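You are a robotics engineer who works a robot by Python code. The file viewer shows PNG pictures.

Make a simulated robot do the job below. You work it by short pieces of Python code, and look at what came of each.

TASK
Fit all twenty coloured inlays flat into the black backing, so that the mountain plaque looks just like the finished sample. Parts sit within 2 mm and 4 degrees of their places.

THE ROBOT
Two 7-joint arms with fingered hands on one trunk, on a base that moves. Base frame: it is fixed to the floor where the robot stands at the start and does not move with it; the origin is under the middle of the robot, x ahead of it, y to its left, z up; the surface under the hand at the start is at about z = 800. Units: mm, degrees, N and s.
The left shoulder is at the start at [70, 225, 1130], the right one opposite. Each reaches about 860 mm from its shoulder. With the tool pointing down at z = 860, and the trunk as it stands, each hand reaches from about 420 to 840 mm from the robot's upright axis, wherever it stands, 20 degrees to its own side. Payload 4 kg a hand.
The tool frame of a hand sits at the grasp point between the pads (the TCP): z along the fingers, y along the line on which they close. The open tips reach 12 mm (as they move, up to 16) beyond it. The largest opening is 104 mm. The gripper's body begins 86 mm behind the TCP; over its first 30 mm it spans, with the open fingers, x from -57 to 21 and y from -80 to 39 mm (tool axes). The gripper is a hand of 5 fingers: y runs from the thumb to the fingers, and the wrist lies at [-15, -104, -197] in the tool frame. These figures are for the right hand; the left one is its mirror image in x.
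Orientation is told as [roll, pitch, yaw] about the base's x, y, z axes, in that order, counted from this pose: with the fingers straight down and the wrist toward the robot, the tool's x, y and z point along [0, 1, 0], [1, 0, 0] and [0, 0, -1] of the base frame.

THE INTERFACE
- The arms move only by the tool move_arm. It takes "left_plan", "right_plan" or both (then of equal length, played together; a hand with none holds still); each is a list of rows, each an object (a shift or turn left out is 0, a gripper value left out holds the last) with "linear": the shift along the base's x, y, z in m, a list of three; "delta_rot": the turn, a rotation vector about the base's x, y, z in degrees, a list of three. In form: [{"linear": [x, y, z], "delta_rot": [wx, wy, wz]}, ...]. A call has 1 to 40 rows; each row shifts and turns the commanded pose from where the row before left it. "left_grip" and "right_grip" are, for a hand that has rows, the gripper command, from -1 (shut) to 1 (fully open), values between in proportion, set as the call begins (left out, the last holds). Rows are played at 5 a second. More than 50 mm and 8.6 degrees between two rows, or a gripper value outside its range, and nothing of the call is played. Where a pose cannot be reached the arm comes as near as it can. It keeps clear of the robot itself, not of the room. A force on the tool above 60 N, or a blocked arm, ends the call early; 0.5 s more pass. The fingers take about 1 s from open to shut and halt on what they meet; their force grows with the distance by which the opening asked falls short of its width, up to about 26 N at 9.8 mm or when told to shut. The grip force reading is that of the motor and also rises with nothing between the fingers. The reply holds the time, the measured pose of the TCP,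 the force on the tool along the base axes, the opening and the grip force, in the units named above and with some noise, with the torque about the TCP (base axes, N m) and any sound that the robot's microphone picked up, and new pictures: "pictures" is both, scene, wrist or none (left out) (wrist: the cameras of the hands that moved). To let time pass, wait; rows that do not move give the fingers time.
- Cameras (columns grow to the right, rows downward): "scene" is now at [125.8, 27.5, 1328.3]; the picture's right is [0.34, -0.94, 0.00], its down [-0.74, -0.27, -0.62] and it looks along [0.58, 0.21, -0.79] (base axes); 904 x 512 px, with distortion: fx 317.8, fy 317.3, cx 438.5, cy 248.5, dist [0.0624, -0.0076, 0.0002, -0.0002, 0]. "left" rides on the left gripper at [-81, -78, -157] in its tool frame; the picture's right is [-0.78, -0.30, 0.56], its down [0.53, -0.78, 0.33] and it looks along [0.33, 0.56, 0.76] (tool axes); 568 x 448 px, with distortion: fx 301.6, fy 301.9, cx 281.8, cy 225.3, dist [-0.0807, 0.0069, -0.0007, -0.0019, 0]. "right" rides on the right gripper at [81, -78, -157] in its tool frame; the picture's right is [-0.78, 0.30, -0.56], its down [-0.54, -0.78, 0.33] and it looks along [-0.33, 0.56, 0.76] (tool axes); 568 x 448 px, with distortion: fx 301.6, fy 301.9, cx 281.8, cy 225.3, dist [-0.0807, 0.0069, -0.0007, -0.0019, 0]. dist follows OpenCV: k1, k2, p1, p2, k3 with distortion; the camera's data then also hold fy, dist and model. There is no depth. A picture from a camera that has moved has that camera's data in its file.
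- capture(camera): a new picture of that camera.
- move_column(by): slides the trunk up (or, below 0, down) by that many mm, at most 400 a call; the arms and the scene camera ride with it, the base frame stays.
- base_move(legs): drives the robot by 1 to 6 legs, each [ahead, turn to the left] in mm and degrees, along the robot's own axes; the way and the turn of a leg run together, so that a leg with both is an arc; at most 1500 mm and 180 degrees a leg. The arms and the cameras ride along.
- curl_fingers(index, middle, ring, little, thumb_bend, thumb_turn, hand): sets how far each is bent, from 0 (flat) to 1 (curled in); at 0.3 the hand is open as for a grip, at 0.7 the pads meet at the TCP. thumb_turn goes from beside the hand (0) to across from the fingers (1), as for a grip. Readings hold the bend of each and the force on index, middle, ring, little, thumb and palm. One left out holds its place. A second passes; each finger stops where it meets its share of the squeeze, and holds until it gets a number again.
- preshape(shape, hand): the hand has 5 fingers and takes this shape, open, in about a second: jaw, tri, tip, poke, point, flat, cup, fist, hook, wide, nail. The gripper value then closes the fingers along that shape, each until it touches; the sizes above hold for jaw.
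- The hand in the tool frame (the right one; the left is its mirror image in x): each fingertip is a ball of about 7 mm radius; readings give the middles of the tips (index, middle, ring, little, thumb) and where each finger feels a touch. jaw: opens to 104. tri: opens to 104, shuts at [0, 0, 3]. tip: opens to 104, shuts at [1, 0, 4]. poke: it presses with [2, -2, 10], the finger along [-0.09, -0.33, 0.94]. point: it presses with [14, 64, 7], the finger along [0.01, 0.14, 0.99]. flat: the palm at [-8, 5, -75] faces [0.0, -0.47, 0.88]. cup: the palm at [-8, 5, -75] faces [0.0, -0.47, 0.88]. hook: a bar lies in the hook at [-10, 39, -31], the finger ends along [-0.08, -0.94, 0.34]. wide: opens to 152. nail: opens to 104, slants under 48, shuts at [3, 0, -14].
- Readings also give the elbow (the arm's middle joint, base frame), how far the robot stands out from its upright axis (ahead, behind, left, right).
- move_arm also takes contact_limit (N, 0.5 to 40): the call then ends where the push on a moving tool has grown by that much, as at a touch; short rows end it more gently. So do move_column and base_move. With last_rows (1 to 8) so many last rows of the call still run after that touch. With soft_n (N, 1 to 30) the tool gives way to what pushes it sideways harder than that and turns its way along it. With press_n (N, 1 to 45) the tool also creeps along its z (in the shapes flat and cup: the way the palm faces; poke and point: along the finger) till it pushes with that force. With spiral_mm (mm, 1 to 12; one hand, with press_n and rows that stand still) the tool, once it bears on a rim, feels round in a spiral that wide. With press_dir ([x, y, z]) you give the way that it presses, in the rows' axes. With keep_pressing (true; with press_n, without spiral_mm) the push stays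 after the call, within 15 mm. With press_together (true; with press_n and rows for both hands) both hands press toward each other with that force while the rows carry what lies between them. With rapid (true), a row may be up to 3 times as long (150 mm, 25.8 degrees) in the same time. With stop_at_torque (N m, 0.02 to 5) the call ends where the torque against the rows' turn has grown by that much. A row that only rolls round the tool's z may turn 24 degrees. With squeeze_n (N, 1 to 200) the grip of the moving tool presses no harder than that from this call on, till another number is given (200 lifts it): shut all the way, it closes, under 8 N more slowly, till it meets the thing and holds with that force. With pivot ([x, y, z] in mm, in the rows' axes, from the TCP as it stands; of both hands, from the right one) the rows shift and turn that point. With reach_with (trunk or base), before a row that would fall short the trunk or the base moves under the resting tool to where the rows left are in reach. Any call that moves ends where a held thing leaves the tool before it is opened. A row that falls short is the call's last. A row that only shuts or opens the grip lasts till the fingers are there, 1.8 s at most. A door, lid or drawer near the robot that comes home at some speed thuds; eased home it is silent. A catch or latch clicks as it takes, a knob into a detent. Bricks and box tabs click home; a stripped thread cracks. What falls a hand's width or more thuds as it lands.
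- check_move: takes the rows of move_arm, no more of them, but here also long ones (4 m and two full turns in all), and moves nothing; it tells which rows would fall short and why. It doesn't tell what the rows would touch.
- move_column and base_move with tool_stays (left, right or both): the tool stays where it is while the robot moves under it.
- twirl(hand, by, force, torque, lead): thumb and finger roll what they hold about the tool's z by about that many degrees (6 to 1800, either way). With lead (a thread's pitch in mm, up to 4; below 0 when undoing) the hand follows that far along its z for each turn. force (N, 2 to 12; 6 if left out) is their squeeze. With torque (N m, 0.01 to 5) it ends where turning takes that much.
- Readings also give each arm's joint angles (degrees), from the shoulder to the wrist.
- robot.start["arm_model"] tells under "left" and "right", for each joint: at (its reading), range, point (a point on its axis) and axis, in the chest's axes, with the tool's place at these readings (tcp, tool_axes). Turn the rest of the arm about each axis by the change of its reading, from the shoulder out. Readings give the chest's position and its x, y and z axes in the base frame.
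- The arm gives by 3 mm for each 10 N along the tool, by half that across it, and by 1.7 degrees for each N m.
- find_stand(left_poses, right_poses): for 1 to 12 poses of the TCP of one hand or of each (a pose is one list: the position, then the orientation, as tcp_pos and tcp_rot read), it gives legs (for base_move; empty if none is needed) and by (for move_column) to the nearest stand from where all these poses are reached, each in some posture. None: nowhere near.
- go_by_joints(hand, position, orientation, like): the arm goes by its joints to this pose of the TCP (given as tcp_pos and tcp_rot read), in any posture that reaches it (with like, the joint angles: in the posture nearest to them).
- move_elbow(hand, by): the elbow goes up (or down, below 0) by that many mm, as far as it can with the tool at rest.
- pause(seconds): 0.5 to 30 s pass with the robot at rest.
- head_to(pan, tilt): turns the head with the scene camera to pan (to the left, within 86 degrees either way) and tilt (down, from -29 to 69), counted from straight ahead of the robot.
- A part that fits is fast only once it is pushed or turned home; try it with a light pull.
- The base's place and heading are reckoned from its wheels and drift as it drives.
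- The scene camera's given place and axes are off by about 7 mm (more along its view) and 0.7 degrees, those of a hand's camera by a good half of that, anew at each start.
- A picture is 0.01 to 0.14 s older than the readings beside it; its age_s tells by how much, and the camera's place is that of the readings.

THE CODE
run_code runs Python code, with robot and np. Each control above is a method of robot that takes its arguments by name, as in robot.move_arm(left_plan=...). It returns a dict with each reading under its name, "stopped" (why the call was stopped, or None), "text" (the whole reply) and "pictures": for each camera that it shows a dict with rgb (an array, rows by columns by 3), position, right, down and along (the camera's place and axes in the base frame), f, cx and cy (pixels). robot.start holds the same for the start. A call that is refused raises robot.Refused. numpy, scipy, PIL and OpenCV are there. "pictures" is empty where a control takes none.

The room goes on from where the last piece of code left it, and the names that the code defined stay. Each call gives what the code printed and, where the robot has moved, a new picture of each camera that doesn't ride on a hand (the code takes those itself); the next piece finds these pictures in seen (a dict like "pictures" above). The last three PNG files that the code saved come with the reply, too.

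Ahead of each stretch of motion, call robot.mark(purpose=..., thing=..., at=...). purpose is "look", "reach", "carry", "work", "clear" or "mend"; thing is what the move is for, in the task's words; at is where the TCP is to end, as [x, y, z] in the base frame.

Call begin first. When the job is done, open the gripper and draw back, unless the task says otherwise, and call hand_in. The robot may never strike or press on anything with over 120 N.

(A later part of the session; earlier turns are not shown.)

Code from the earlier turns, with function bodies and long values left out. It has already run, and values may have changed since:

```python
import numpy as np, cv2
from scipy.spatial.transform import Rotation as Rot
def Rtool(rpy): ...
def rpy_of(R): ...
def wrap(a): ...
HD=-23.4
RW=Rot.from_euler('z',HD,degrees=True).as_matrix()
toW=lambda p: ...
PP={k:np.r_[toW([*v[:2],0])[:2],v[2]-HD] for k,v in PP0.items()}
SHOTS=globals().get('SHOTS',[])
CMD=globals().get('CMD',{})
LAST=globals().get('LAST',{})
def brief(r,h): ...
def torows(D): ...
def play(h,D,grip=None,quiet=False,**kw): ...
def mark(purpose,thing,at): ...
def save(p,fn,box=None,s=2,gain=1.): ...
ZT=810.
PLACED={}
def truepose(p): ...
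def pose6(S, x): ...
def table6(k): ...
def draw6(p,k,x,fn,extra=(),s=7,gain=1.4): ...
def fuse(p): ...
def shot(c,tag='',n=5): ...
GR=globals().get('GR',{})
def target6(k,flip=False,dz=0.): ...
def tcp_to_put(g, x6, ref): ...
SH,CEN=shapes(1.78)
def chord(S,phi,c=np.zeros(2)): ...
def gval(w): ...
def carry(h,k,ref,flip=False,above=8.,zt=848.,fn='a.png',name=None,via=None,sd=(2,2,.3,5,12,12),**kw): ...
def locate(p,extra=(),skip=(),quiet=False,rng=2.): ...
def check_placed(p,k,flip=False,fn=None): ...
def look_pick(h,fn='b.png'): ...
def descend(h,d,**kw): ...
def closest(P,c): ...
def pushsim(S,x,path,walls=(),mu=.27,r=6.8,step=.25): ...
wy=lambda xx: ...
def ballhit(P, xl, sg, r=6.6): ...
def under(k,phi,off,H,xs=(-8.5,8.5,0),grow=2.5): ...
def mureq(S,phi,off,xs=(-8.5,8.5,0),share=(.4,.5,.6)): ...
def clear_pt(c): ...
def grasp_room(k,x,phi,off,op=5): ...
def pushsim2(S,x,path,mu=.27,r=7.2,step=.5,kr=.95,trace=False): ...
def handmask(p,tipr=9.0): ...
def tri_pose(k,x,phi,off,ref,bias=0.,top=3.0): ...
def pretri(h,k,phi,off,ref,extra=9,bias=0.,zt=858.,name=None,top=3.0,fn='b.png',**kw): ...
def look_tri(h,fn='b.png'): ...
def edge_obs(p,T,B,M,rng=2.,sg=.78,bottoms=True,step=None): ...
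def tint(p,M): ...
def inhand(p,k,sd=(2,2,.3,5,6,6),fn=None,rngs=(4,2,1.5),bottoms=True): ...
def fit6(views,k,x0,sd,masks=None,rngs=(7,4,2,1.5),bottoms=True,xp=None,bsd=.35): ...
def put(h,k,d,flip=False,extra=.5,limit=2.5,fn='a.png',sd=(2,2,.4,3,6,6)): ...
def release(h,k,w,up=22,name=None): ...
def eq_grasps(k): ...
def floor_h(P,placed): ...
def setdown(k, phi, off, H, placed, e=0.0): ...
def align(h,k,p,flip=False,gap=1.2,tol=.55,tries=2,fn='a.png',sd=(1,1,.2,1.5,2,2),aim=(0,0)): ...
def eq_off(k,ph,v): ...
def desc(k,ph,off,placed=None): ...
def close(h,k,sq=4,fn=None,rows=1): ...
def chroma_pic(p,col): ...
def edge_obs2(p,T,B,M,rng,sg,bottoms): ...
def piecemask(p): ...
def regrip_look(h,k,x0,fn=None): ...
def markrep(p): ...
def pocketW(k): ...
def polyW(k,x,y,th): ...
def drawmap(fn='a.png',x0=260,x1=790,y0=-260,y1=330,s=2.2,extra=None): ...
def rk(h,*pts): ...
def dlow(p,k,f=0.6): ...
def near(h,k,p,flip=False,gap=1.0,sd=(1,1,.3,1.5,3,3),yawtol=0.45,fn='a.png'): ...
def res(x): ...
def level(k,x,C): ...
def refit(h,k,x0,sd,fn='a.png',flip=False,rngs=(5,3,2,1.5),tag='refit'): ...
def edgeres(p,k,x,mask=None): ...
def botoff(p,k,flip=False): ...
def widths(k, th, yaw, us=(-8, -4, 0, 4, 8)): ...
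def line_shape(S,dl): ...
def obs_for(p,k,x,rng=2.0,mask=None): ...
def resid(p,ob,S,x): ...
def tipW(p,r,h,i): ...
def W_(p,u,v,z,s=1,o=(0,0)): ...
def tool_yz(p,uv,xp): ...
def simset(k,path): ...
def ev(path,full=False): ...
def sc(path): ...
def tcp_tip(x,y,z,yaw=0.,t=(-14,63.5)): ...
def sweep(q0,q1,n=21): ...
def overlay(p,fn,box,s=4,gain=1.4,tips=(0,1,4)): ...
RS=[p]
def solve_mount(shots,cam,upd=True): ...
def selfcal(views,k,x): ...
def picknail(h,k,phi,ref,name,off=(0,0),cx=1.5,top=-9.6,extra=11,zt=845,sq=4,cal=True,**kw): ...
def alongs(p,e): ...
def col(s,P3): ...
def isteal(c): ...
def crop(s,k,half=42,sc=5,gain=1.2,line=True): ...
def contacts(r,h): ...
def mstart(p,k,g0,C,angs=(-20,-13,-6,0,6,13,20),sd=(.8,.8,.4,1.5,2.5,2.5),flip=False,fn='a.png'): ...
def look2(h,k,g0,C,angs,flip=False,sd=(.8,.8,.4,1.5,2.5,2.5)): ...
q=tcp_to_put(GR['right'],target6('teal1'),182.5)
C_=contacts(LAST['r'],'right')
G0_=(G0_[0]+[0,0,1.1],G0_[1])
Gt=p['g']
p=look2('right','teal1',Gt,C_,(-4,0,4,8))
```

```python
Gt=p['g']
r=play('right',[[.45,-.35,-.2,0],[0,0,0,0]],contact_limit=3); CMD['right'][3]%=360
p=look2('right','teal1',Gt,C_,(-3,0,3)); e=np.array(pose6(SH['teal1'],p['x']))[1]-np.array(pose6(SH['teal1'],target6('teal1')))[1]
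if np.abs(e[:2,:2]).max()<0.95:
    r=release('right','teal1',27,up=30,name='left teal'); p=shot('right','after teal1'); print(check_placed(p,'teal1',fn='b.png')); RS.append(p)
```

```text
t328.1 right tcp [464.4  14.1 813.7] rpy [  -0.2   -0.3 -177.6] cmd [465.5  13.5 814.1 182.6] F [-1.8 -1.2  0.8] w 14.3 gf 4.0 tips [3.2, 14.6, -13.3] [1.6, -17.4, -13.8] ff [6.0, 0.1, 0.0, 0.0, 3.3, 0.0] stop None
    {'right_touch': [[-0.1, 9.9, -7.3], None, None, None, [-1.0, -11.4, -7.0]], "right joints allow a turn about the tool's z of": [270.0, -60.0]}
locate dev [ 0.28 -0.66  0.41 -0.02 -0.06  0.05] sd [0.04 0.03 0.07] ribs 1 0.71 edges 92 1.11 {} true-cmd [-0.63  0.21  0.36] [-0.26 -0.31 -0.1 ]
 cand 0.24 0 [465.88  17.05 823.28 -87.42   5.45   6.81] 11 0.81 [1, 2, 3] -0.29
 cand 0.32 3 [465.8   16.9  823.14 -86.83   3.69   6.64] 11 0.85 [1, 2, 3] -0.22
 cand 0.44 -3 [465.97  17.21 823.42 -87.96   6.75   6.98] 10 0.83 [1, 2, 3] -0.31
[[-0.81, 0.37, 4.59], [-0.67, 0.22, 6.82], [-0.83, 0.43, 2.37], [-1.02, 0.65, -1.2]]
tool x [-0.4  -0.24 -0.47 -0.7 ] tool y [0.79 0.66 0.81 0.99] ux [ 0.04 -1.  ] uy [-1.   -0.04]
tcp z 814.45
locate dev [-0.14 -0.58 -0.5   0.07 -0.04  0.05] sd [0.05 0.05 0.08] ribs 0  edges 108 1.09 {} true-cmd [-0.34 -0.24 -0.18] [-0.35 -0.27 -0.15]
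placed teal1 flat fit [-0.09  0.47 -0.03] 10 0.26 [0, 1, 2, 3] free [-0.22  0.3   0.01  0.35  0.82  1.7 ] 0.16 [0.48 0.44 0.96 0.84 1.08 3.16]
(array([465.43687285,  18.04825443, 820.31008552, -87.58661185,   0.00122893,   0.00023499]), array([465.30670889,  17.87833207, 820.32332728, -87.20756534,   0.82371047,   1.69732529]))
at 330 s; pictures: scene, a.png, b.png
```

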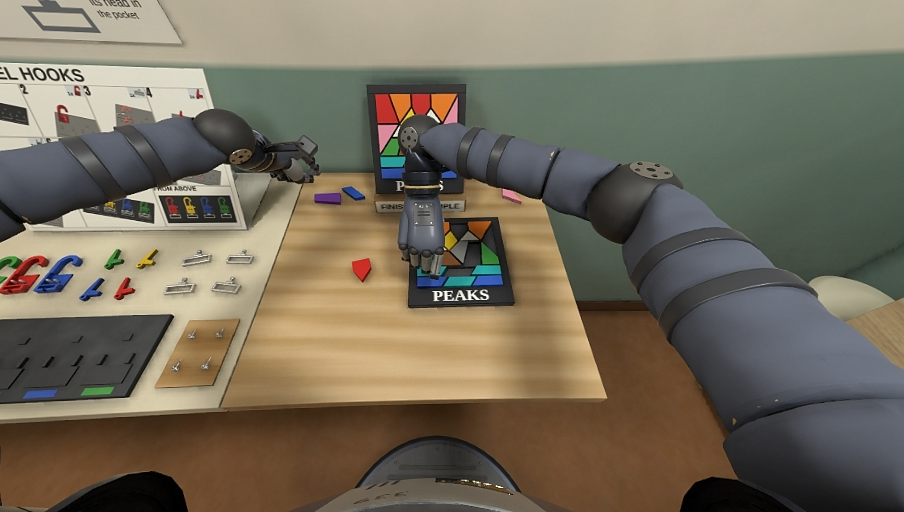

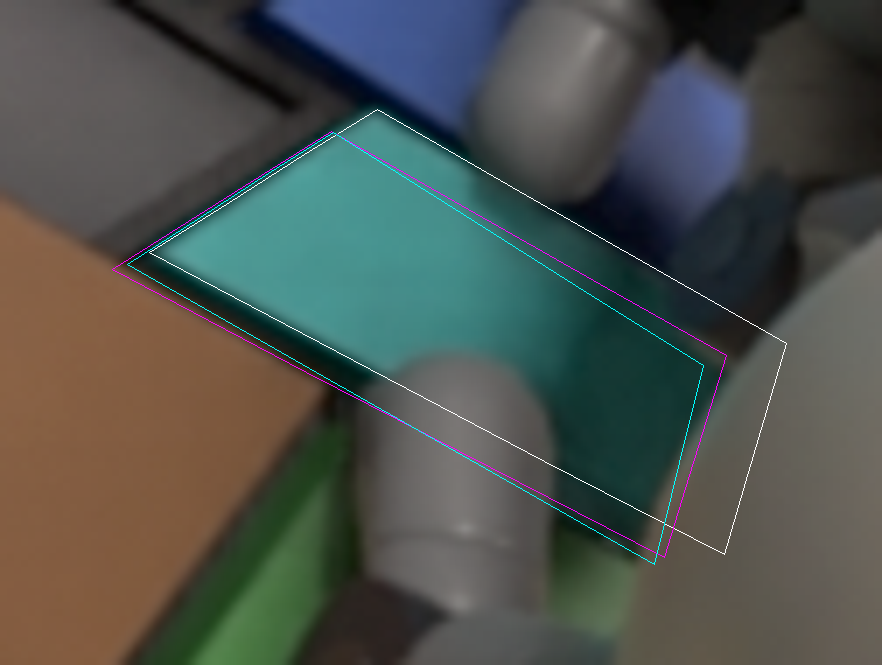

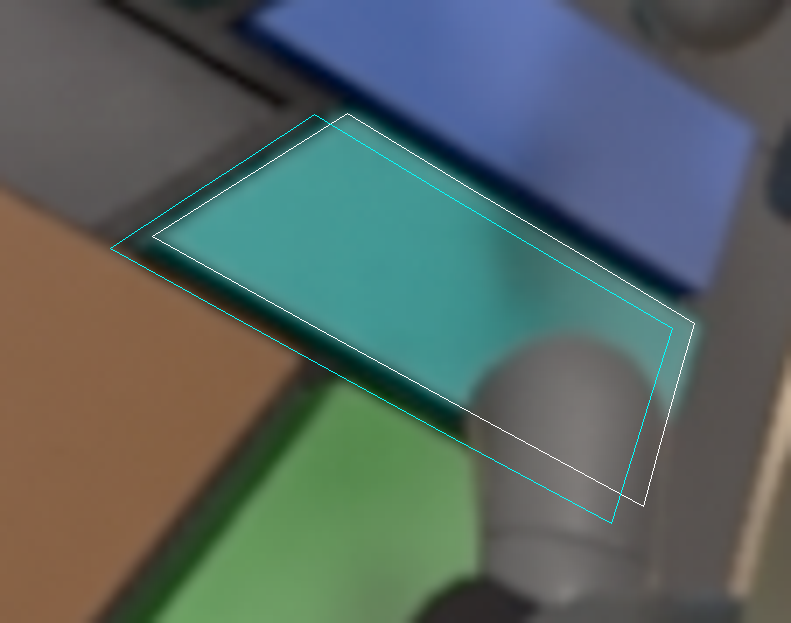

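```python
LEAN={'left':0.,'right':0.}
def rows6(h,pts,vmax=42.,wmax=7.5,hold=0):
    # pts: [x,y,z,yaw,roll]
    P_=np.array([np.r_[CMD[h],LEAN[h]]]+[list(a) for a in pts],float)
    seg=np.maximum(np.linalg.norm(np.diff(P_[:,:3],axis=0),axis=1)/vmax,np.linalg.norm(np.diff(P_[:,3:],axis=0),axis=1)/wmax); s=np.r_[0,np.cumsum(seg)]
    n=int(np.ceil(s[-1]))+1; wt=np.ones(n); 
    if n>2: wt[0]=wt[-1]=.55
    t=np.r_[0,np.cumsum(wt)]/wt.sum()*s[-1]; Q=np.array([np.interp(t,s,P_[:,j]) for j in range(5)]).T
    rows=[]
    for a,b in zip(Q[:-1],Q[1:]):
        dR=Rtool([b[4],0,b[3]])@Rtool([a[4],0,a[3]]).T
        rows.append(dict(linear=(RW@(b[:3]-a[:3])/1000).tolist(),delta_rot=(RW@np.degrees(Rot.from_matrix(dR).as_rotvec())).tolist()))
    rows+=[dict(linear=[0,0,0])]*hold
    return rows,Q[-1]
def go6(h,*pts,grip=None,vmax=42.,wmax=7.5,hold=0,**kw):
    rows,end=rows6(h,pts,vmax,wmax,hold); a={h+'_plan':rows}
    if grip is not None: a[h+'_grip']=grip
    r=robot.move_arm(**a,**kw); LAST['r']=r
    if r['stopped']:
        e=np.array(r[h+'_tcp_rot']); CMD[h]=np.r_[toW(r[h+'_tcp_pos']),e[2]-HD]; LEAN[h]=e[0]
    else: CMD[h]=end[:4].copy(); LEAN[h]=end[4]
    brief(r,h); return r
print(torows([[10,0,0,0]]), rows6('right',[np.r_[CMD['right']+[10,0,0,0],0]])[0])
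x,info=fit6([s for s in SHOTS if s.get('tag') in('after orange2','after red1','after brown','over brown')],'pink2',table6('pink2'),(3,3,.05,3,.05,.05),rngs=(3,2,1.5)); print(np.round(x,2),info['n'],info['rms'],info['edges'])
def lean_pose(k,x6,bis,dyaw,roll,c_tool,depth):
    yaw=x6[3]+bis+dyaw; yaw=(yaw+180)%360-180
    A_,B_=chord(SH[k],bis)[:2] if False else (None,None)
    w_=widths(k,x6[3],x6[3]+bis,us=(0,))[0]; mid=(w_[1]+w_[2])/2
    u=np.radians(x6[3]+bis); c=np.r_[x6[:2]+mid*np.array([np.cos(u),np.sin(u)]),ZT-depth]
    return np.r_[c-Rtool([roll,0,yaw])@np.array(c_tool),yaw,roll],w_[3]
q,w=lean_pose('pink2',table6('pink2'),165,5,-16,(7.8,-1.3,-7.3),2.0); print(np.round(q,1),w)
rows,_=rows6('right',[[560,-80,850,140,-6],q+[0,0,40,0,0],q]); print(len(rows),robot.check_move(right_plan=rows)['text'][:500])
```

```text
[{'linear': [0.009177546256839812, -0.0039714789063478055, 0.0], 'delta_rot': [0, 0, 0.0]}] [{'linear': [0.004588773128419906, -0.0019857394531739027, 0.0], 'delta_rot': [0.0, 0.0, 0.0]}, {'linear': [0.004588773128419906, -0.0019857394531739027, 0.0], 'delta_rot': [0.0, 0.0, 0.0]}]
[ 703.65 -164.44  809.98  296.29    0.     -0.  ] 73 0.81 [0, 1, 2]
[ 711.2 -157.7  803.1  105.8  -16. ] 25.0
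13 right hand would fall short: row 13 (row 13: the arm is stretched; short by 10.0 mm and 0.0 degrees; the last pose is in reach with the trunk moved by -50.0 mm; with reach_with the robot looks for a place from which the rows are in reach)
right fingertips at the last pose, as now bent (base frame): [[769.0, -73.0, 816.0], [767.0, -98.0, 851.0], [779.0, -103.0, 863.0], [789.0, -106.0, 873.0], [763.0, -116.0, 817.0]]
at 330 s; pictures: scene
```

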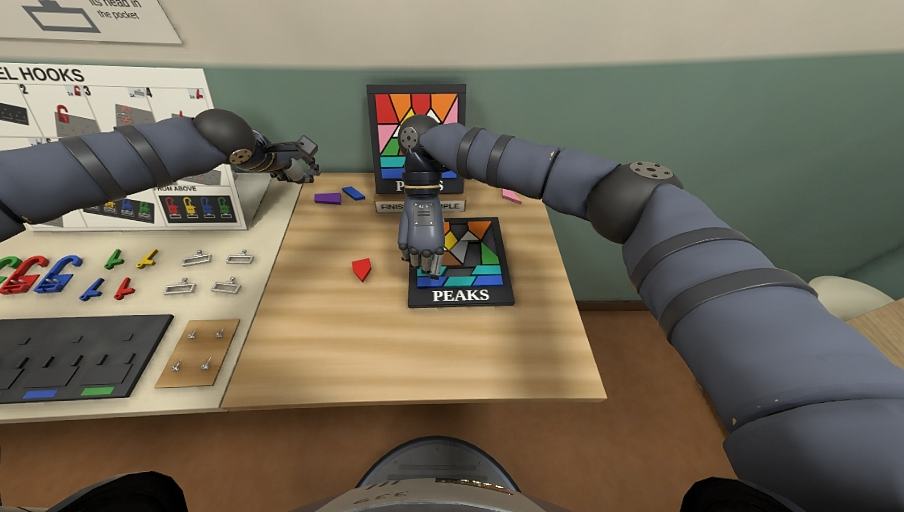

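```python
PP['pink2']=np.array([703.5,-164.4,296.2])
for roll in (-19,-21,-23):
    q,w=lean_pose('pink2',table6('pink2'),165,5,roll,(7.8,-1.3,-7.3),2.0)
    rows,_=rows6('right',[[560,-80,850,140,-6],q+[0,0,40,0,0],q,q+[4,0,-1,0,0]]); print(roll,np.round(q,1),robot.check_move(right_plan=rows)['text'][:130])
    R_t=Rtool([roll,0,q[3]]); print(' wrist',np.round(q[:3]+R_t@[-15,-104,-197]),'cam',np.round(q[:3]+R_t@[81,-78,-157]))
```

```text
-19 [ 712.  -157.7  803.6  106.2  -19. ] every row is in reach
right fingertips at the last pose, as now bent (base frame): [[772.0, -75.0, 815.0], [769.0, -100.0, 850.0],
 wrist [ 693. -272.  995.] cam [ 611. -268.  926.]
-21 [ 712.1 -157.7  804.   106.2  -21. ] every row is in reach
right fingertips at the last pose, as now bent (base frame): [[772.0, -75.0, 815.0], [767.0, -100.0, 850.0],
 wrist [ 687. -273.  993.] cam [ 607. -269.  922.]
-23 [ 712.2 -157.7  804.3  106.2  -23. ] every row is in reach
right fingertips at the last pose, as now bent (base frame): [[772.0, -75.0, 816.0], [766.0, -99.0, 850.0], 
 wrist [ 681. -275.  992.] cam [ 603. -270.  917.]
at 330 s; pictures: scene
```

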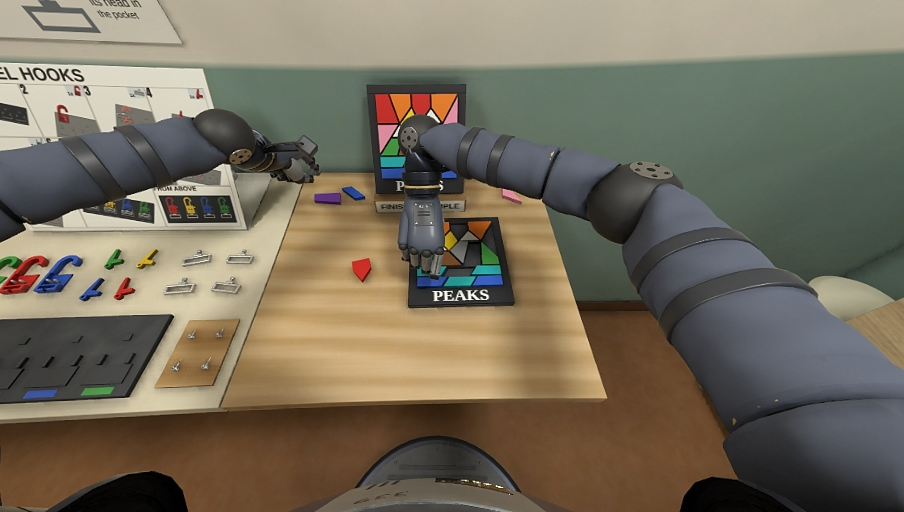

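```python
CT=(7.6,-1.3,-7.3)
q,w=lean_pose('pink2',table6('pink2'),165,5.5,-20,CT,2.0)
mark('reach','right pink inlay',q[:3])
r=go6('right',[560,-80,852,142,-7],q+[-8,0,42,0,0],q+[0,0,24,0,0],q+[0,0,13,0,0],grip=gval(36),hold=1)
def look_lean(fn='b.png'):
    p=shot('right','pre pink2'); locate(p,skip=('pink2',))
    x,info=fit6([p],'pink2',table6('pink2'),(4,4,.05,5,.05,.05),masks=[piecemask(p)],rngs=(4,2,1.5)); print(np.round(x-table6('pink2'),2),info['n'],info['rms'],info['edges'])
    q,w=lean_pose('pink2',x,165,5.5,-20,CT,2.0); tp,tR=truepose(p)[:2]; e=rpy_of(tR); p['x']=x
    p['d']=np.r_[q[:3]-tp,wrap(q[3]-e[2])]; print('to go',np.round(p['d'],2),np.round(e,1))
    draw6(p,'pink2',x,fn,s=6); return p
p=look_lean(); overlay(p,'a.png',(170,180,400,400),4,1.5,tips=(0,4))
```

```text
t333.6 right tcp [ 708.9 -157.7  818.5] rpy [-20.5  -0.2 107. ] cmd [ 711.8 -157.7  816.8  106.7] F [0.4 0.1 0.3] w 36.5 gf 0.1 tips [2.8, 24.1, -13.9] [1.0, -26.1, -14.9] ff [0.0, 0.0, 0.0, 0.0, 0.0, 0.0] stop None
    {"right joints allow a turn about the tool's z of": [50.0, 0.0]}
locate dev [ 1.21 -0.37 -0.25  0.01 -0.   -0.  ] sd [0.11 0.41 0.33] ribs 3 1.03 edges 12 0.44 {} true-cmd [-1.47 -0.17  1.35] [-20.52  -0.25   0.27]
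[ 0.73  0.09 -0.   -0.33 -0.    0.  ] 30 0.48 [0, 1, 2]
to go [  2.23   0.21 -14.35  -0.6 ] [-20.5  -0.2 107. ]
at 334 s; pictures: scene, b.png, a.png
```

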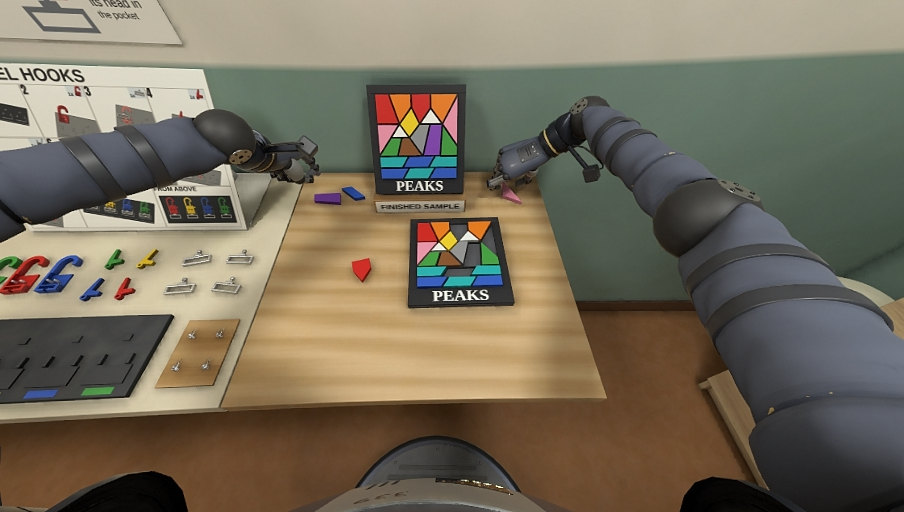

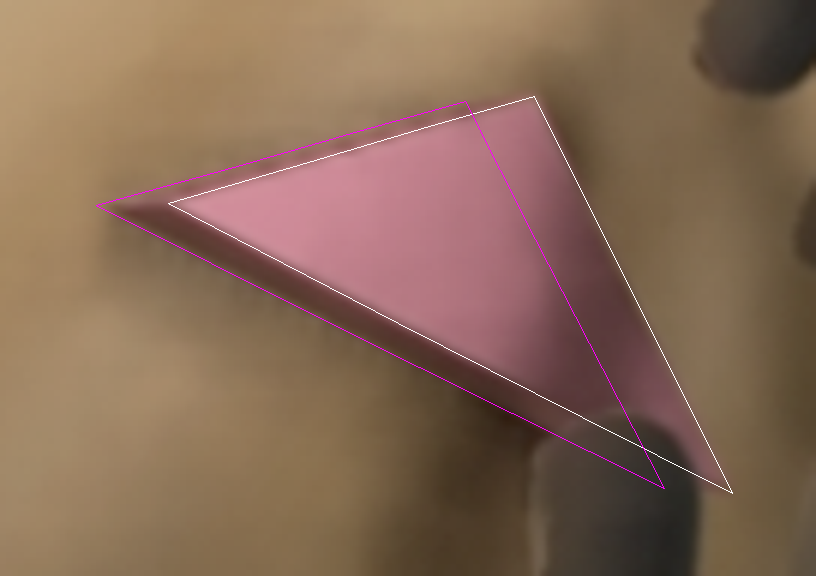

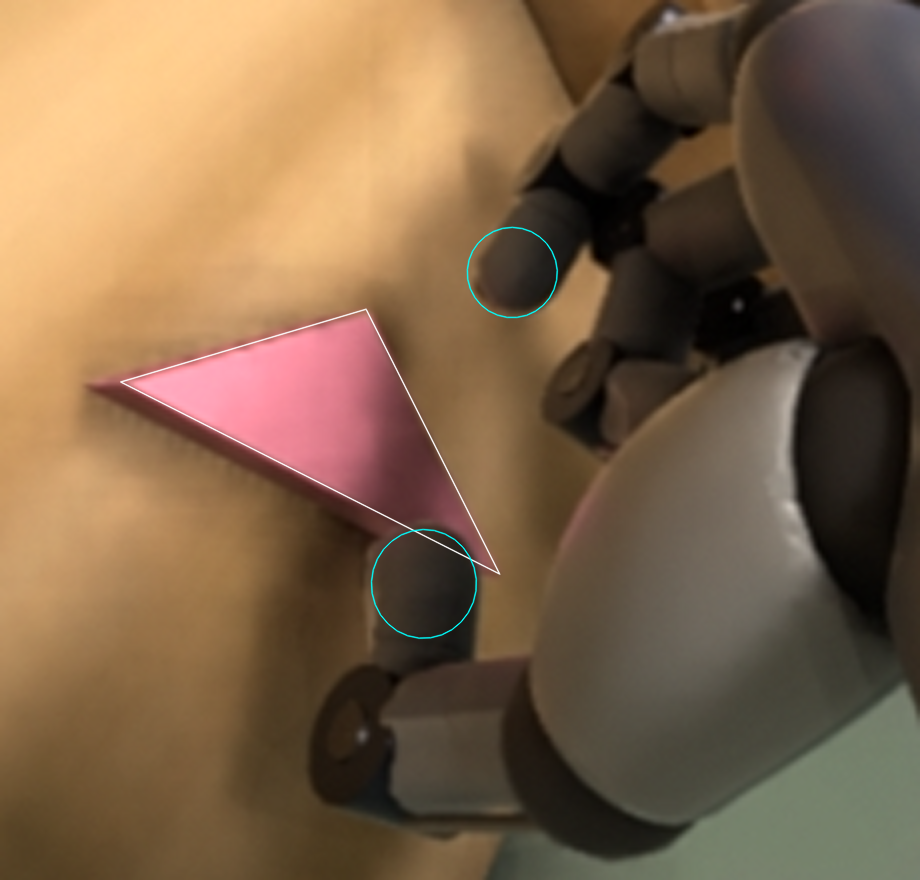

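```python
PP['pink2']=p['x'][[0,1,3]].copy(); selfcal([p],'pink2',table6('pink2'))
def look_lean(roll,fn='b.png',tag='pre pink2'):
    p=shot('right',tag); locate(p,skip=('pink2',))
    x,info=fit6([p],'pink2',table6('pink2'),(4,4,.05,5,.05,.05),masks=[piecemask(p)],rngs=(4,2,1.5)); print(np.round(x-table6('pink2'),2),info['n'],info['rms'],info['edges'])
    q,w=lean_pose('pink2',x,165,5.5,roll,CT,2.0); tp,tR=truepose(p)[:2]; e=rpy_of(tR); p['x']=x
    p['d']=np.r_[q[:3]-tp,wrap(q[3]-e[2])]; print('to go',np.round(p['d'],2),np.round(e,1))
    draw6(p,'pink2',x,fn,s=6); return p
q,w=lean_pose('pink2',table6('pink2'),165,5.5,-22.5,CT,2.0); tp=truepose(p)[0]; d=q[:3]-tp; print(d)
tg=np.r_[CMD['right'][:3]+d*[.6,1,1]+[0,0,.3],CMD['right'][3]-.4,-22]
rows,_=rows6('right',[tg],vmax=5); s=robot.check_move(right_plan=rows)['text']; print(s[:100])
if s.startswith('every'):
    r=go6('right',np.r_[tg[:2],CMD['right'][2]-6,tg[3:]],tg,vmax=5,hold=1,contact_limit=3)
    p=look_lean(-22.5,tag='low pink2'); overlay(p,'a.png',(170,180,400,400),4,1.5,tips=(0,4))
```

```text
selfcal pink2 [[-0.03, -0.06], [0.13, -0.11], [-0.04, 0.17]] 11.7 7.2
[  2.41383836   0.21299415 -13.92412954]
every row is in reach
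right fingertips at the last pose, as now bent (base frame): [[770.0, -70.0, 8
t334.8 right tcp [ 712.1 -157.2  803.2] rpy [-22.3  -0.1 106.4] cmd [ 713.3 -157.5  803.1  106.3] F [ 0.   0.9 -1.1] w 36.5 gf 0.1 tips [2.8, 24.1, -13.9] [1.0, -26.1, -14.9] ff [0.0, 0.0, 0.0, 0.0, 0.0, 0.0] stop None
    {"right joints allow a turn about the tool's z of": [50.0, -10.0]}
locate dev [ 0.35 -0.09 -0.27 -0.01  0.   -0.04] sd [0.21 0.47 0.34] ribs 3 1.66 edges 4 1.26 {} true-cmd [-0.99  0.09  0.08] [-22.33  -0.18   0.06]
[-1.11 -0.06 -0.01 -0.14 -0.    0.03] 36 0.83 [0, 1, 2]
to go [-0.61 -0.34  0.97 -0.13] [-22.3  -0.2 106.4]
at 335 s; pictures: scene, b.png, a.png
```

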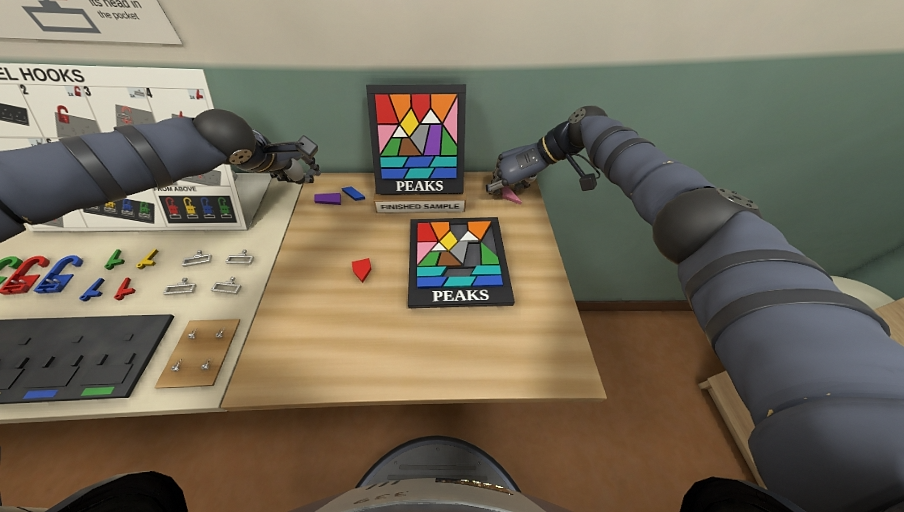

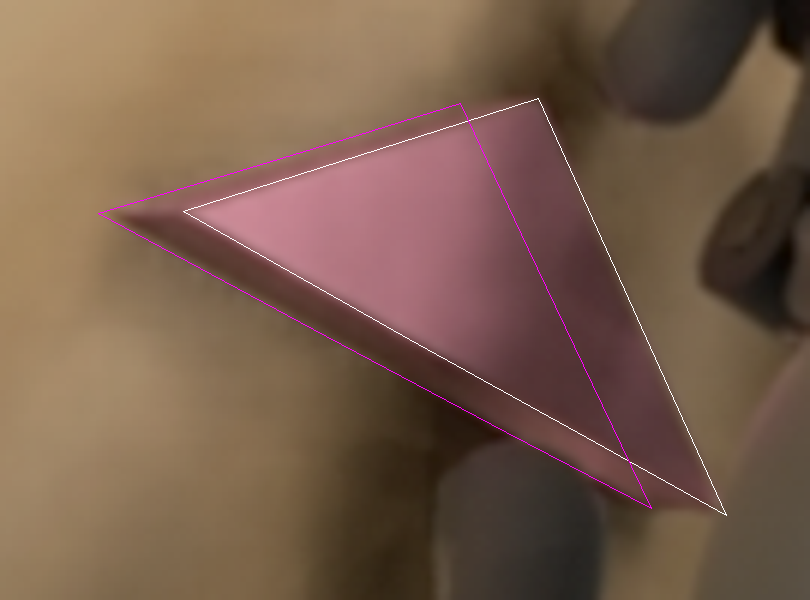

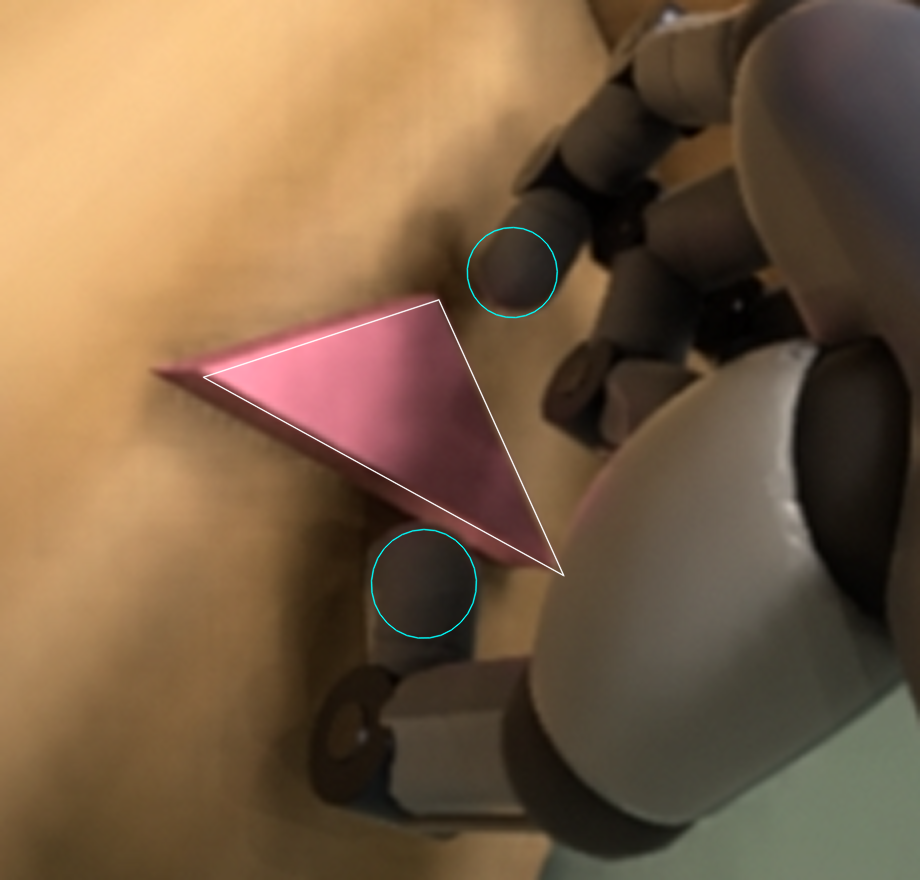

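```python
PP['pink2']=p['x'][[0,1,3]].copy()
p=close('right','pink2',sq=4,fn='b.png',rows=1); G0_=GR['right']
```

```text
t336.5 right tcp [ 712.2 -158.2  803.4] rpy [-22.3  -0.1 106.4] cmd [ 713.3 -157.5  803.1  106.3] F [-0.8 -0.6  2.6] w 16.1 gf 4.3 tips [4.0, 14.4, -12.9] [2.4, -18.8, -14.8] ff [5.1, 0.0, 0.1, 0.0, 5.8, 0.0] stop None
    {'right_mean force': [0.1, -0.47, 0.67], 'right_touch': [[7.0, 10.7, -7.1], None, None, None, [7.1, -12.6, -8.1]], "right joints allow a turn about the tool's z of": [50.0, -10.0]}
[[4.0, 14.4, -12.9], [-9.2, -2.8, -51.7]]
locate dev [ 0.44  0.3   0.22  0.    0.02 -0.04] sd [0.23 0.47 0.34] ribs 3 1.11 edges 3 1.19 {} true-cmd [-0.75 -0.38  1.13] [-22.3   -0.11   0.08]
gripped pink2 [-0.66 -0.72 -0.   -0.67 -0.29  0.39] {'n': 20, 'rms': 0.6, 'sd': array([0.11, 0.07, 0.05, 0.15, 0.35, 0.28]), 'edges': [0, 1, 2], 'bias': -0.15} in tool [ 8.64 -4.1  -9.77]
at 337 s; pictures: scene, b.png
```

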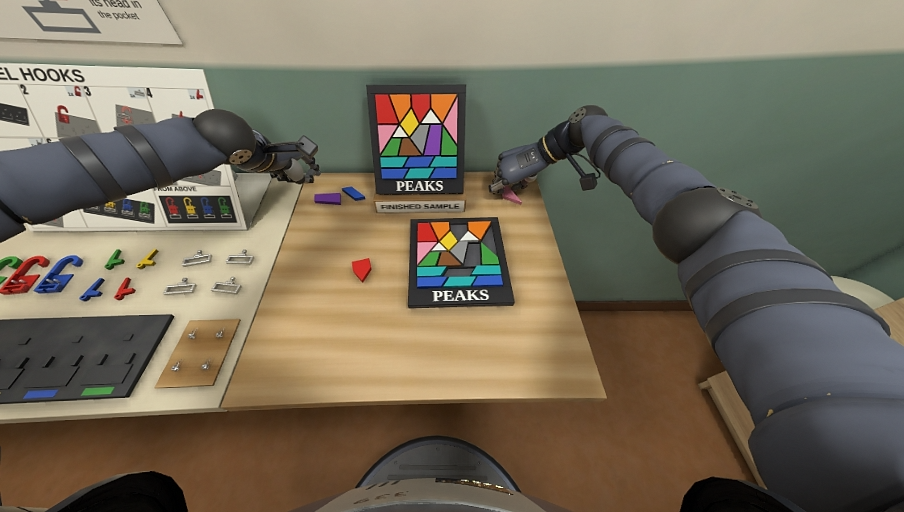

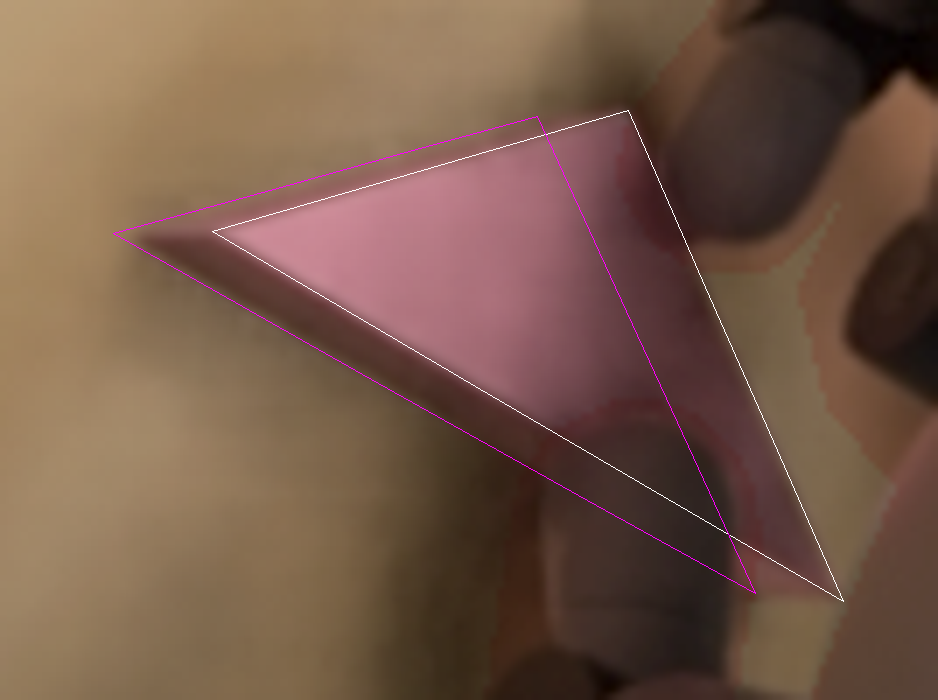

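```python
mark('carry','right pink inlay',[550,-105,815])
c=np.r_[CMD['right'],LEAN['right']]
r=go6('right',c+[-2,0,7,0,1],[662,-170,822,96,0],vmax=14,wmax=5,hold=1)
LEAN['right']=0.
C_=np.array([[7.0,10.7,-7.1],[7.6,-12.6,-7.9]])
p=look2('right','pink2',G0_,C_,(-28,-22,-16,-10,10,16,22,28),sd=(1.2,1.2,.6,3,3,3))
print(np.round(p['g'][0],2)); save(p,'b.png',(170,180,400,400),4,1.4)
```

```text
t338.4 right tcp [ 660.5 -170.1  821.5] rpy [-0.4 -0.1 96. ] cmd [ 662. -170.  822.   96.] F [ 0.1 -0.1 -0.3] w 15.3 gf 4.2 tips [4.0, 14.4, -12.9] [2.4, -18.8, -14.8] ff [4.4, 0.0, 0.0, 0.0, 4.2, 0.1] stop None
    {'right_touch': [[7.5, 10.8, -5.9], None, None, None, [8.1, -13.7, -7.4]], "right joints allow a turn about the tool's z of": [200.0, 0.0]}
locate dev [ 0.85 -0.9   0.86  0.11  0.07  0.04] sd [0.13 0.14 0.21] ribs 8 0.93 edges 48 1.26 {} true-cmd [-0.68 -1.05  0.83] [-0.31 -0.29  0.01]
 cand -0.79 -10 [ 651.85 -175.52  832.2   -74.37   -2.34   19.44] 22 0.48 [0, 1, 2] -0.42
 cand -0.77 10 [ 653.31 -175.31  832.28  -73.05   -3.78   22.53] 28 0.69 [0, 1, 2] -0.26
 cand 0.17 16 [ 653.31 -175.38  832.81  -70.85   -5.48   27.41] 23 0.91 [0, 1, 2] -0.05
[[98.03, -59.56, -3.08], [96.41, -71.28, 14.52], [106.17, -78.85, 25.96]]
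tool x [-91.25 -88.41 -97.32] tool y [-69.5  -80.99 -89.54] ux [-0.99 -0.1 ] uy [-0.1   0.99]
tcp z 822.83
[ 9.83 -3.41 -9.44]
at 338 s; pictures: scene, a.png, b.png
```

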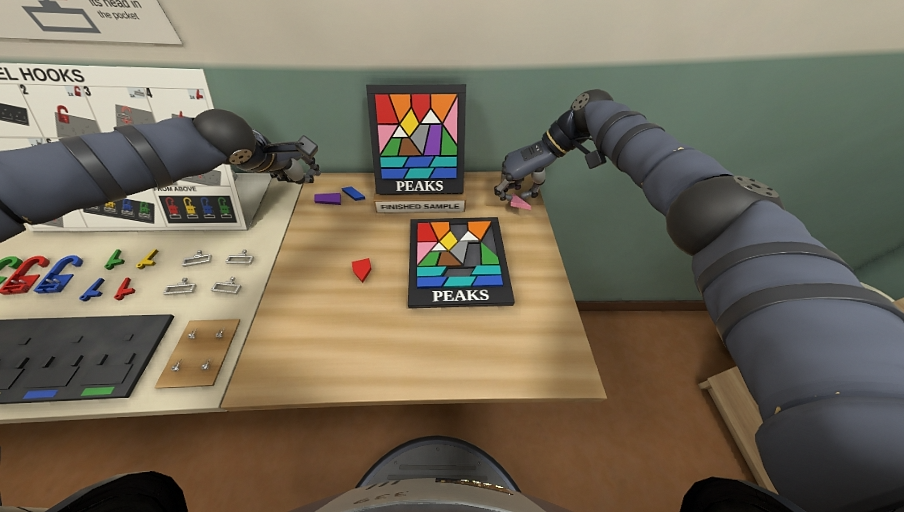

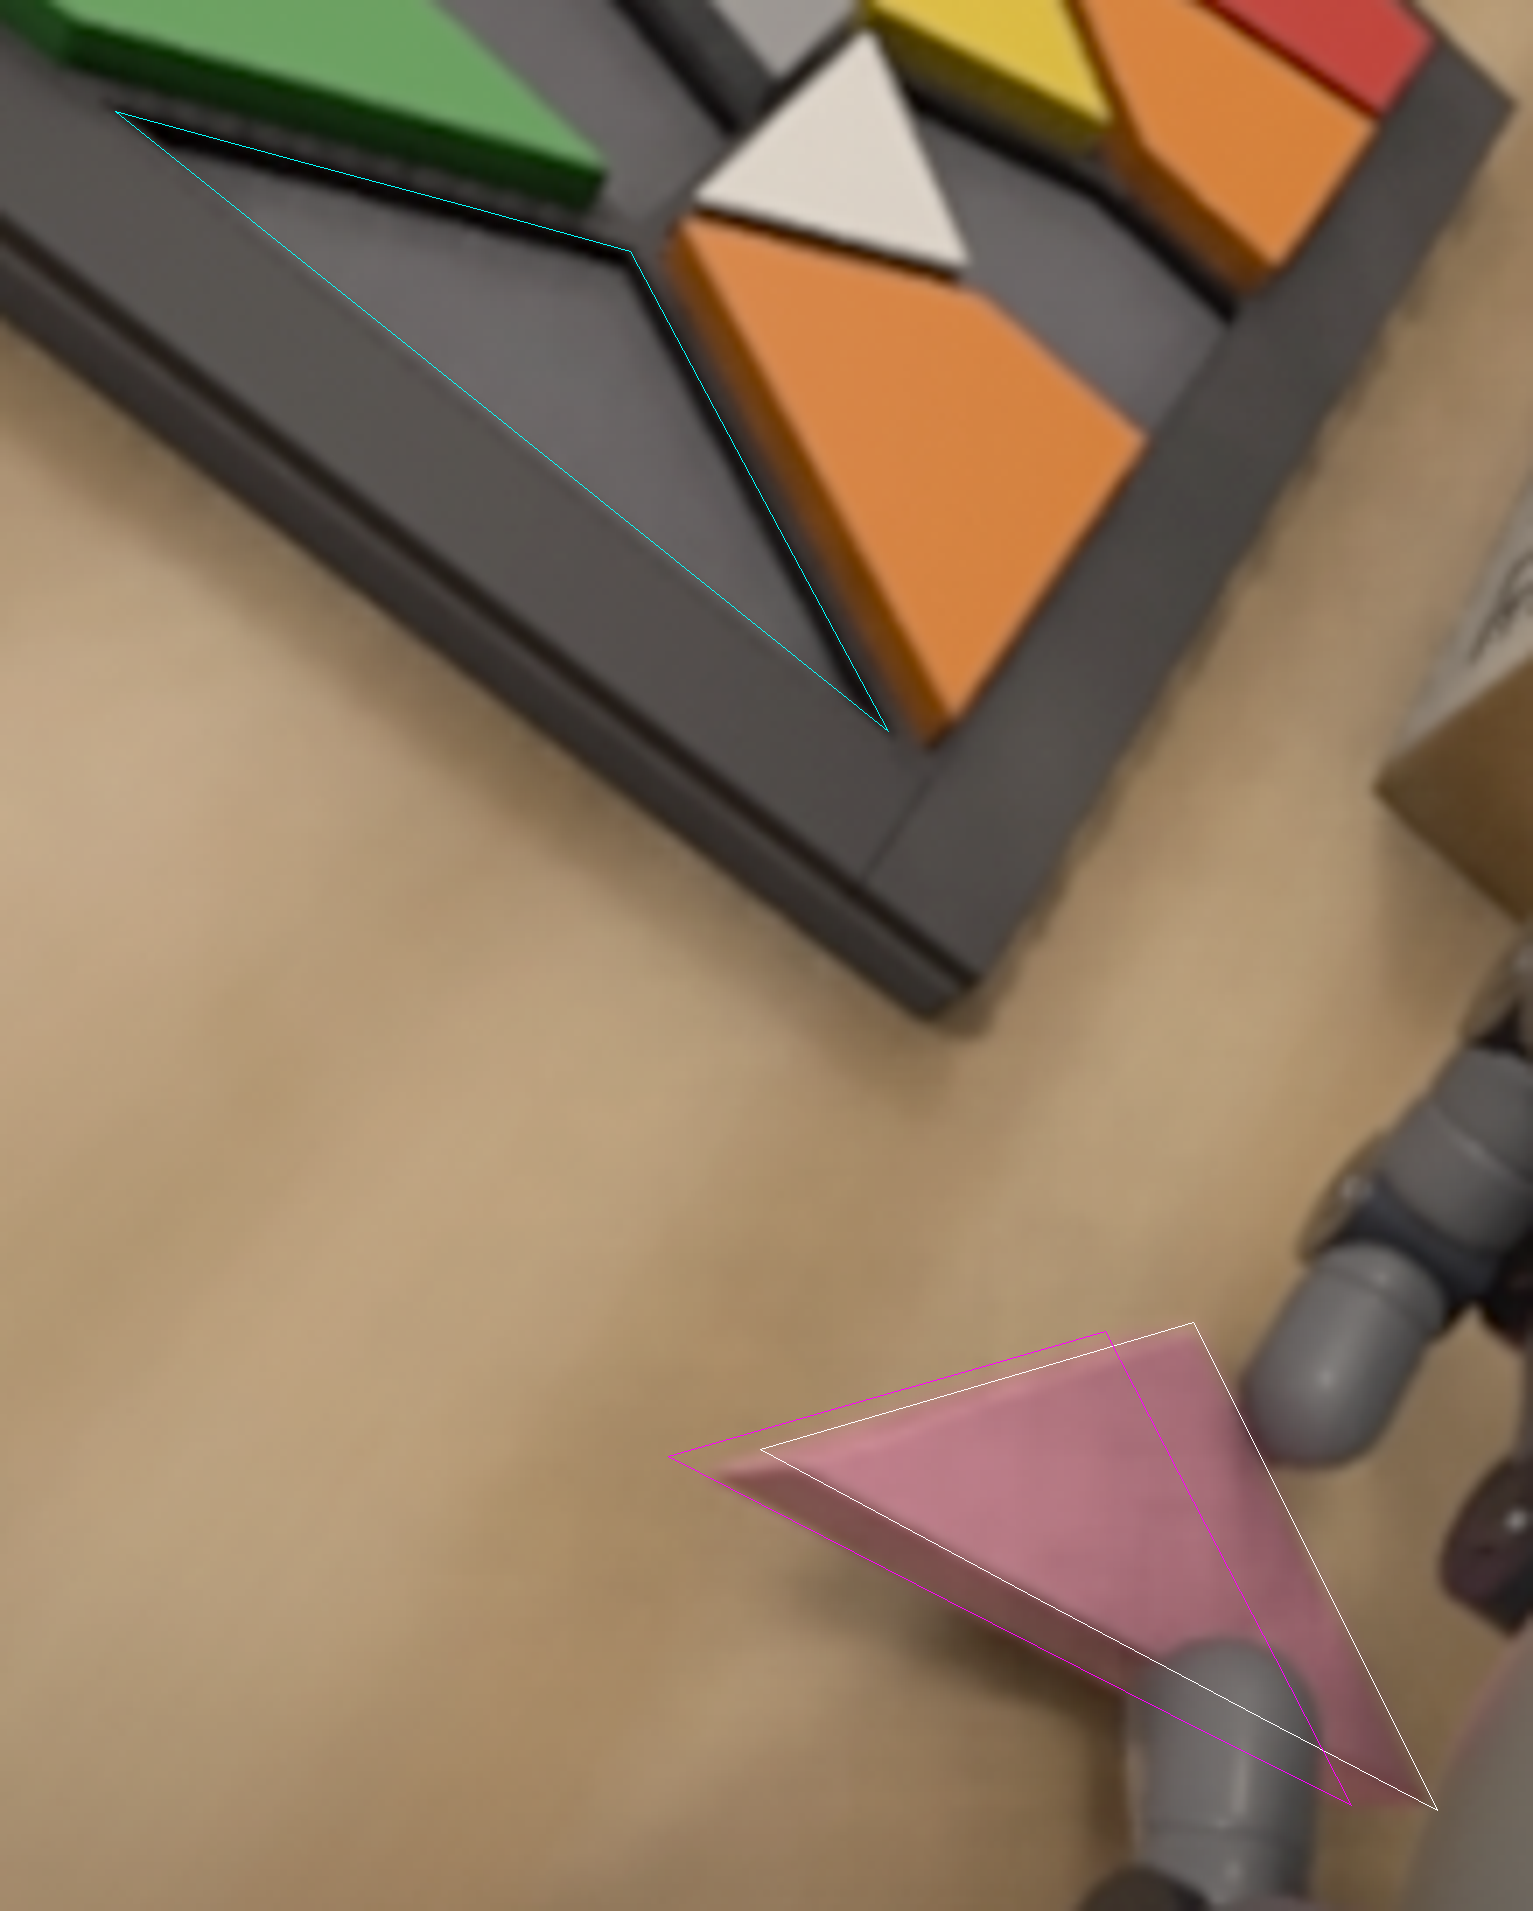

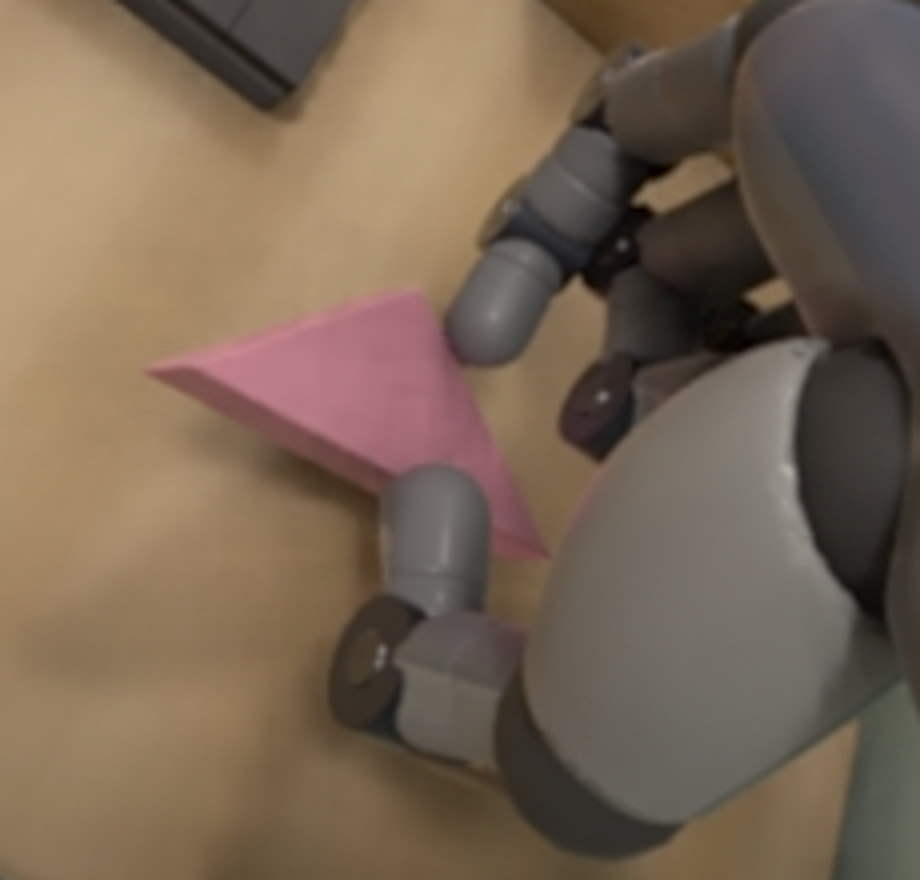

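```python
p=mstart(p,'pink2',G0_,C_,angs=(-9,-7,-5,-3,0,3),sd=(1.2,1.2,.6,3,3,3)); print(np.round(p['g'][0],2))
draw6(p,'pink2',p['x'],'a.png',s=6)
```

```text
cand -1.09 3 [ 653.3  -175.3   832.28  -73.12   -3.58   22.3 ] 26 0.62 [0, 1, 2] -0.31
 cand -1.0 -3 [ 651.82 -175.55  832.43  -73.89   -3.08   20.31] 25 0.66 [0, 1, 2] -0.25
 cand -0.97 -7 [ 651.8  -175.53  832.36  -74.02   -2.83   20.06] 24 0.56 [0, 1, 2] -0.29
[[98.08, -58.78, -5.07], [97.11, -71.44, 14.97], [108.36, -79.46, 28.3]]
tool x [-91.38 -89.09 -99.44] tool y [-68.74 -81.22 -90.37] ux [-0.99 -0.1 ] uy [-0.1   0.99]
[ 8.37 -3.35 -9.51]
at 338 s; pictures: a.png
```

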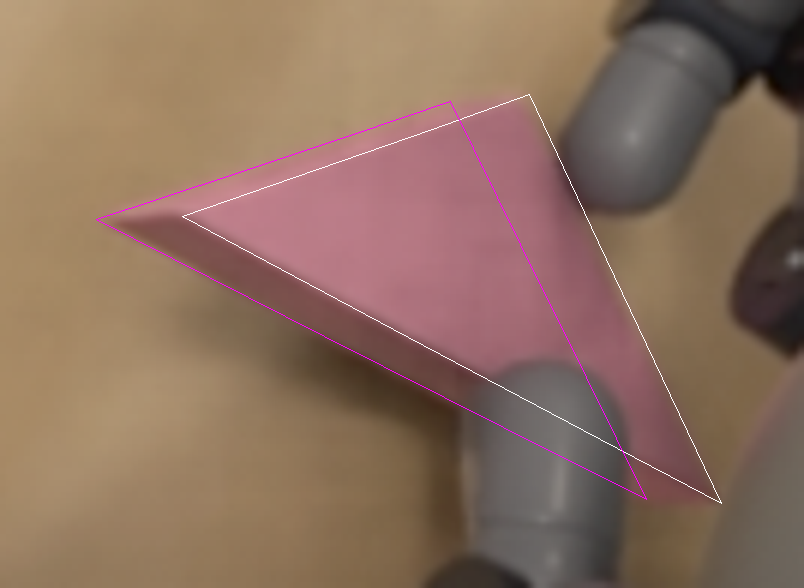

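```python
import inspect
GR['right']=p['g']; Gt=p['g']; C_=np.array([[7,10.7,-7.1],[7.6,-12.6,-7.9]])
p_tilt=p
s_=shot('scene','ctx')
save(s_,'s.png',(250,60,700,400),3,1.2)
q=shot('right','ctx')
save(q,'r.png',None,2,1.3)
print(PLACED['pink1'])
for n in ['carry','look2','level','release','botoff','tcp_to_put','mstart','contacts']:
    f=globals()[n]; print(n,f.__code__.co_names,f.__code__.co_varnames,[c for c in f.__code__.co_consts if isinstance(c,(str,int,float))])
```

```text
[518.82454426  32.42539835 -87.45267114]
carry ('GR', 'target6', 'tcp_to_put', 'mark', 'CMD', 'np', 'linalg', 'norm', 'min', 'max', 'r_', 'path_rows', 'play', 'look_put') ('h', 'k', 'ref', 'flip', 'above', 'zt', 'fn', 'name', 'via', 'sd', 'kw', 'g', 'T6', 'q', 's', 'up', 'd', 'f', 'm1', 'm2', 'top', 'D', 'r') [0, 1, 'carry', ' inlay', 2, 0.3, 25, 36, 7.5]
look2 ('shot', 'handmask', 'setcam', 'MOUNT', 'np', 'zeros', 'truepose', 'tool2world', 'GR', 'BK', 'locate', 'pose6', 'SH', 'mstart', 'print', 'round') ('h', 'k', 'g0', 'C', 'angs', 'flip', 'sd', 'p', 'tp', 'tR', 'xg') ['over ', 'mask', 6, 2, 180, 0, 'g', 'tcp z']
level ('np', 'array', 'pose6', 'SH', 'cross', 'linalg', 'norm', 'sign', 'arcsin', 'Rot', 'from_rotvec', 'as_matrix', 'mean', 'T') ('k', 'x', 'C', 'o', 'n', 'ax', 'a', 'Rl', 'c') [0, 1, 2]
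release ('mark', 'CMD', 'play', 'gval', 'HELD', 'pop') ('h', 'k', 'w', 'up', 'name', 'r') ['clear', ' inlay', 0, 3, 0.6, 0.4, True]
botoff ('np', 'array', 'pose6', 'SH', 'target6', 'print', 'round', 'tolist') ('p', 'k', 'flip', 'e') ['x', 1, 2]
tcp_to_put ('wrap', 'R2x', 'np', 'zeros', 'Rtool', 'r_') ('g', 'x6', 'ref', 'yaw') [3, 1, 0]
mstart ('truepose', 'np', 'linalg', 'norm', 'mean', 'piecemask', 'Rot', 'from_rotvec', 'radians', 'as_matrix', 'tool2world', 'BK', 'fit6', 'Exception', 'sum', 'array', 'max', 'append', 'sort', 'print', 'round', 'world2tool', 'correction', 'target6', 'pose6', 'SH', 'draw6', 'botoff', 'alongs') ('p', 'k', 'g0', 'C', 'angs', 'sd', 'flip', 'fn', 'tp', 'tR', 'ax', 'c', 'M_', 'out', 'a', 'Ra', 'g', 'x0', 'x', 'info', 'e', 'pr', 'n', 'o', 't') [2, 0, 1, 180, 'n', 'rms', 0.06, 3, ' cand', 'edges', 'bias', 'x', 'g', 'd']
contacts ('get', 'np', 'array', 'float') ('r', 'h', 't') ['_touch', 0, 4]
at 338 s; pictures: s.png, r.png
```

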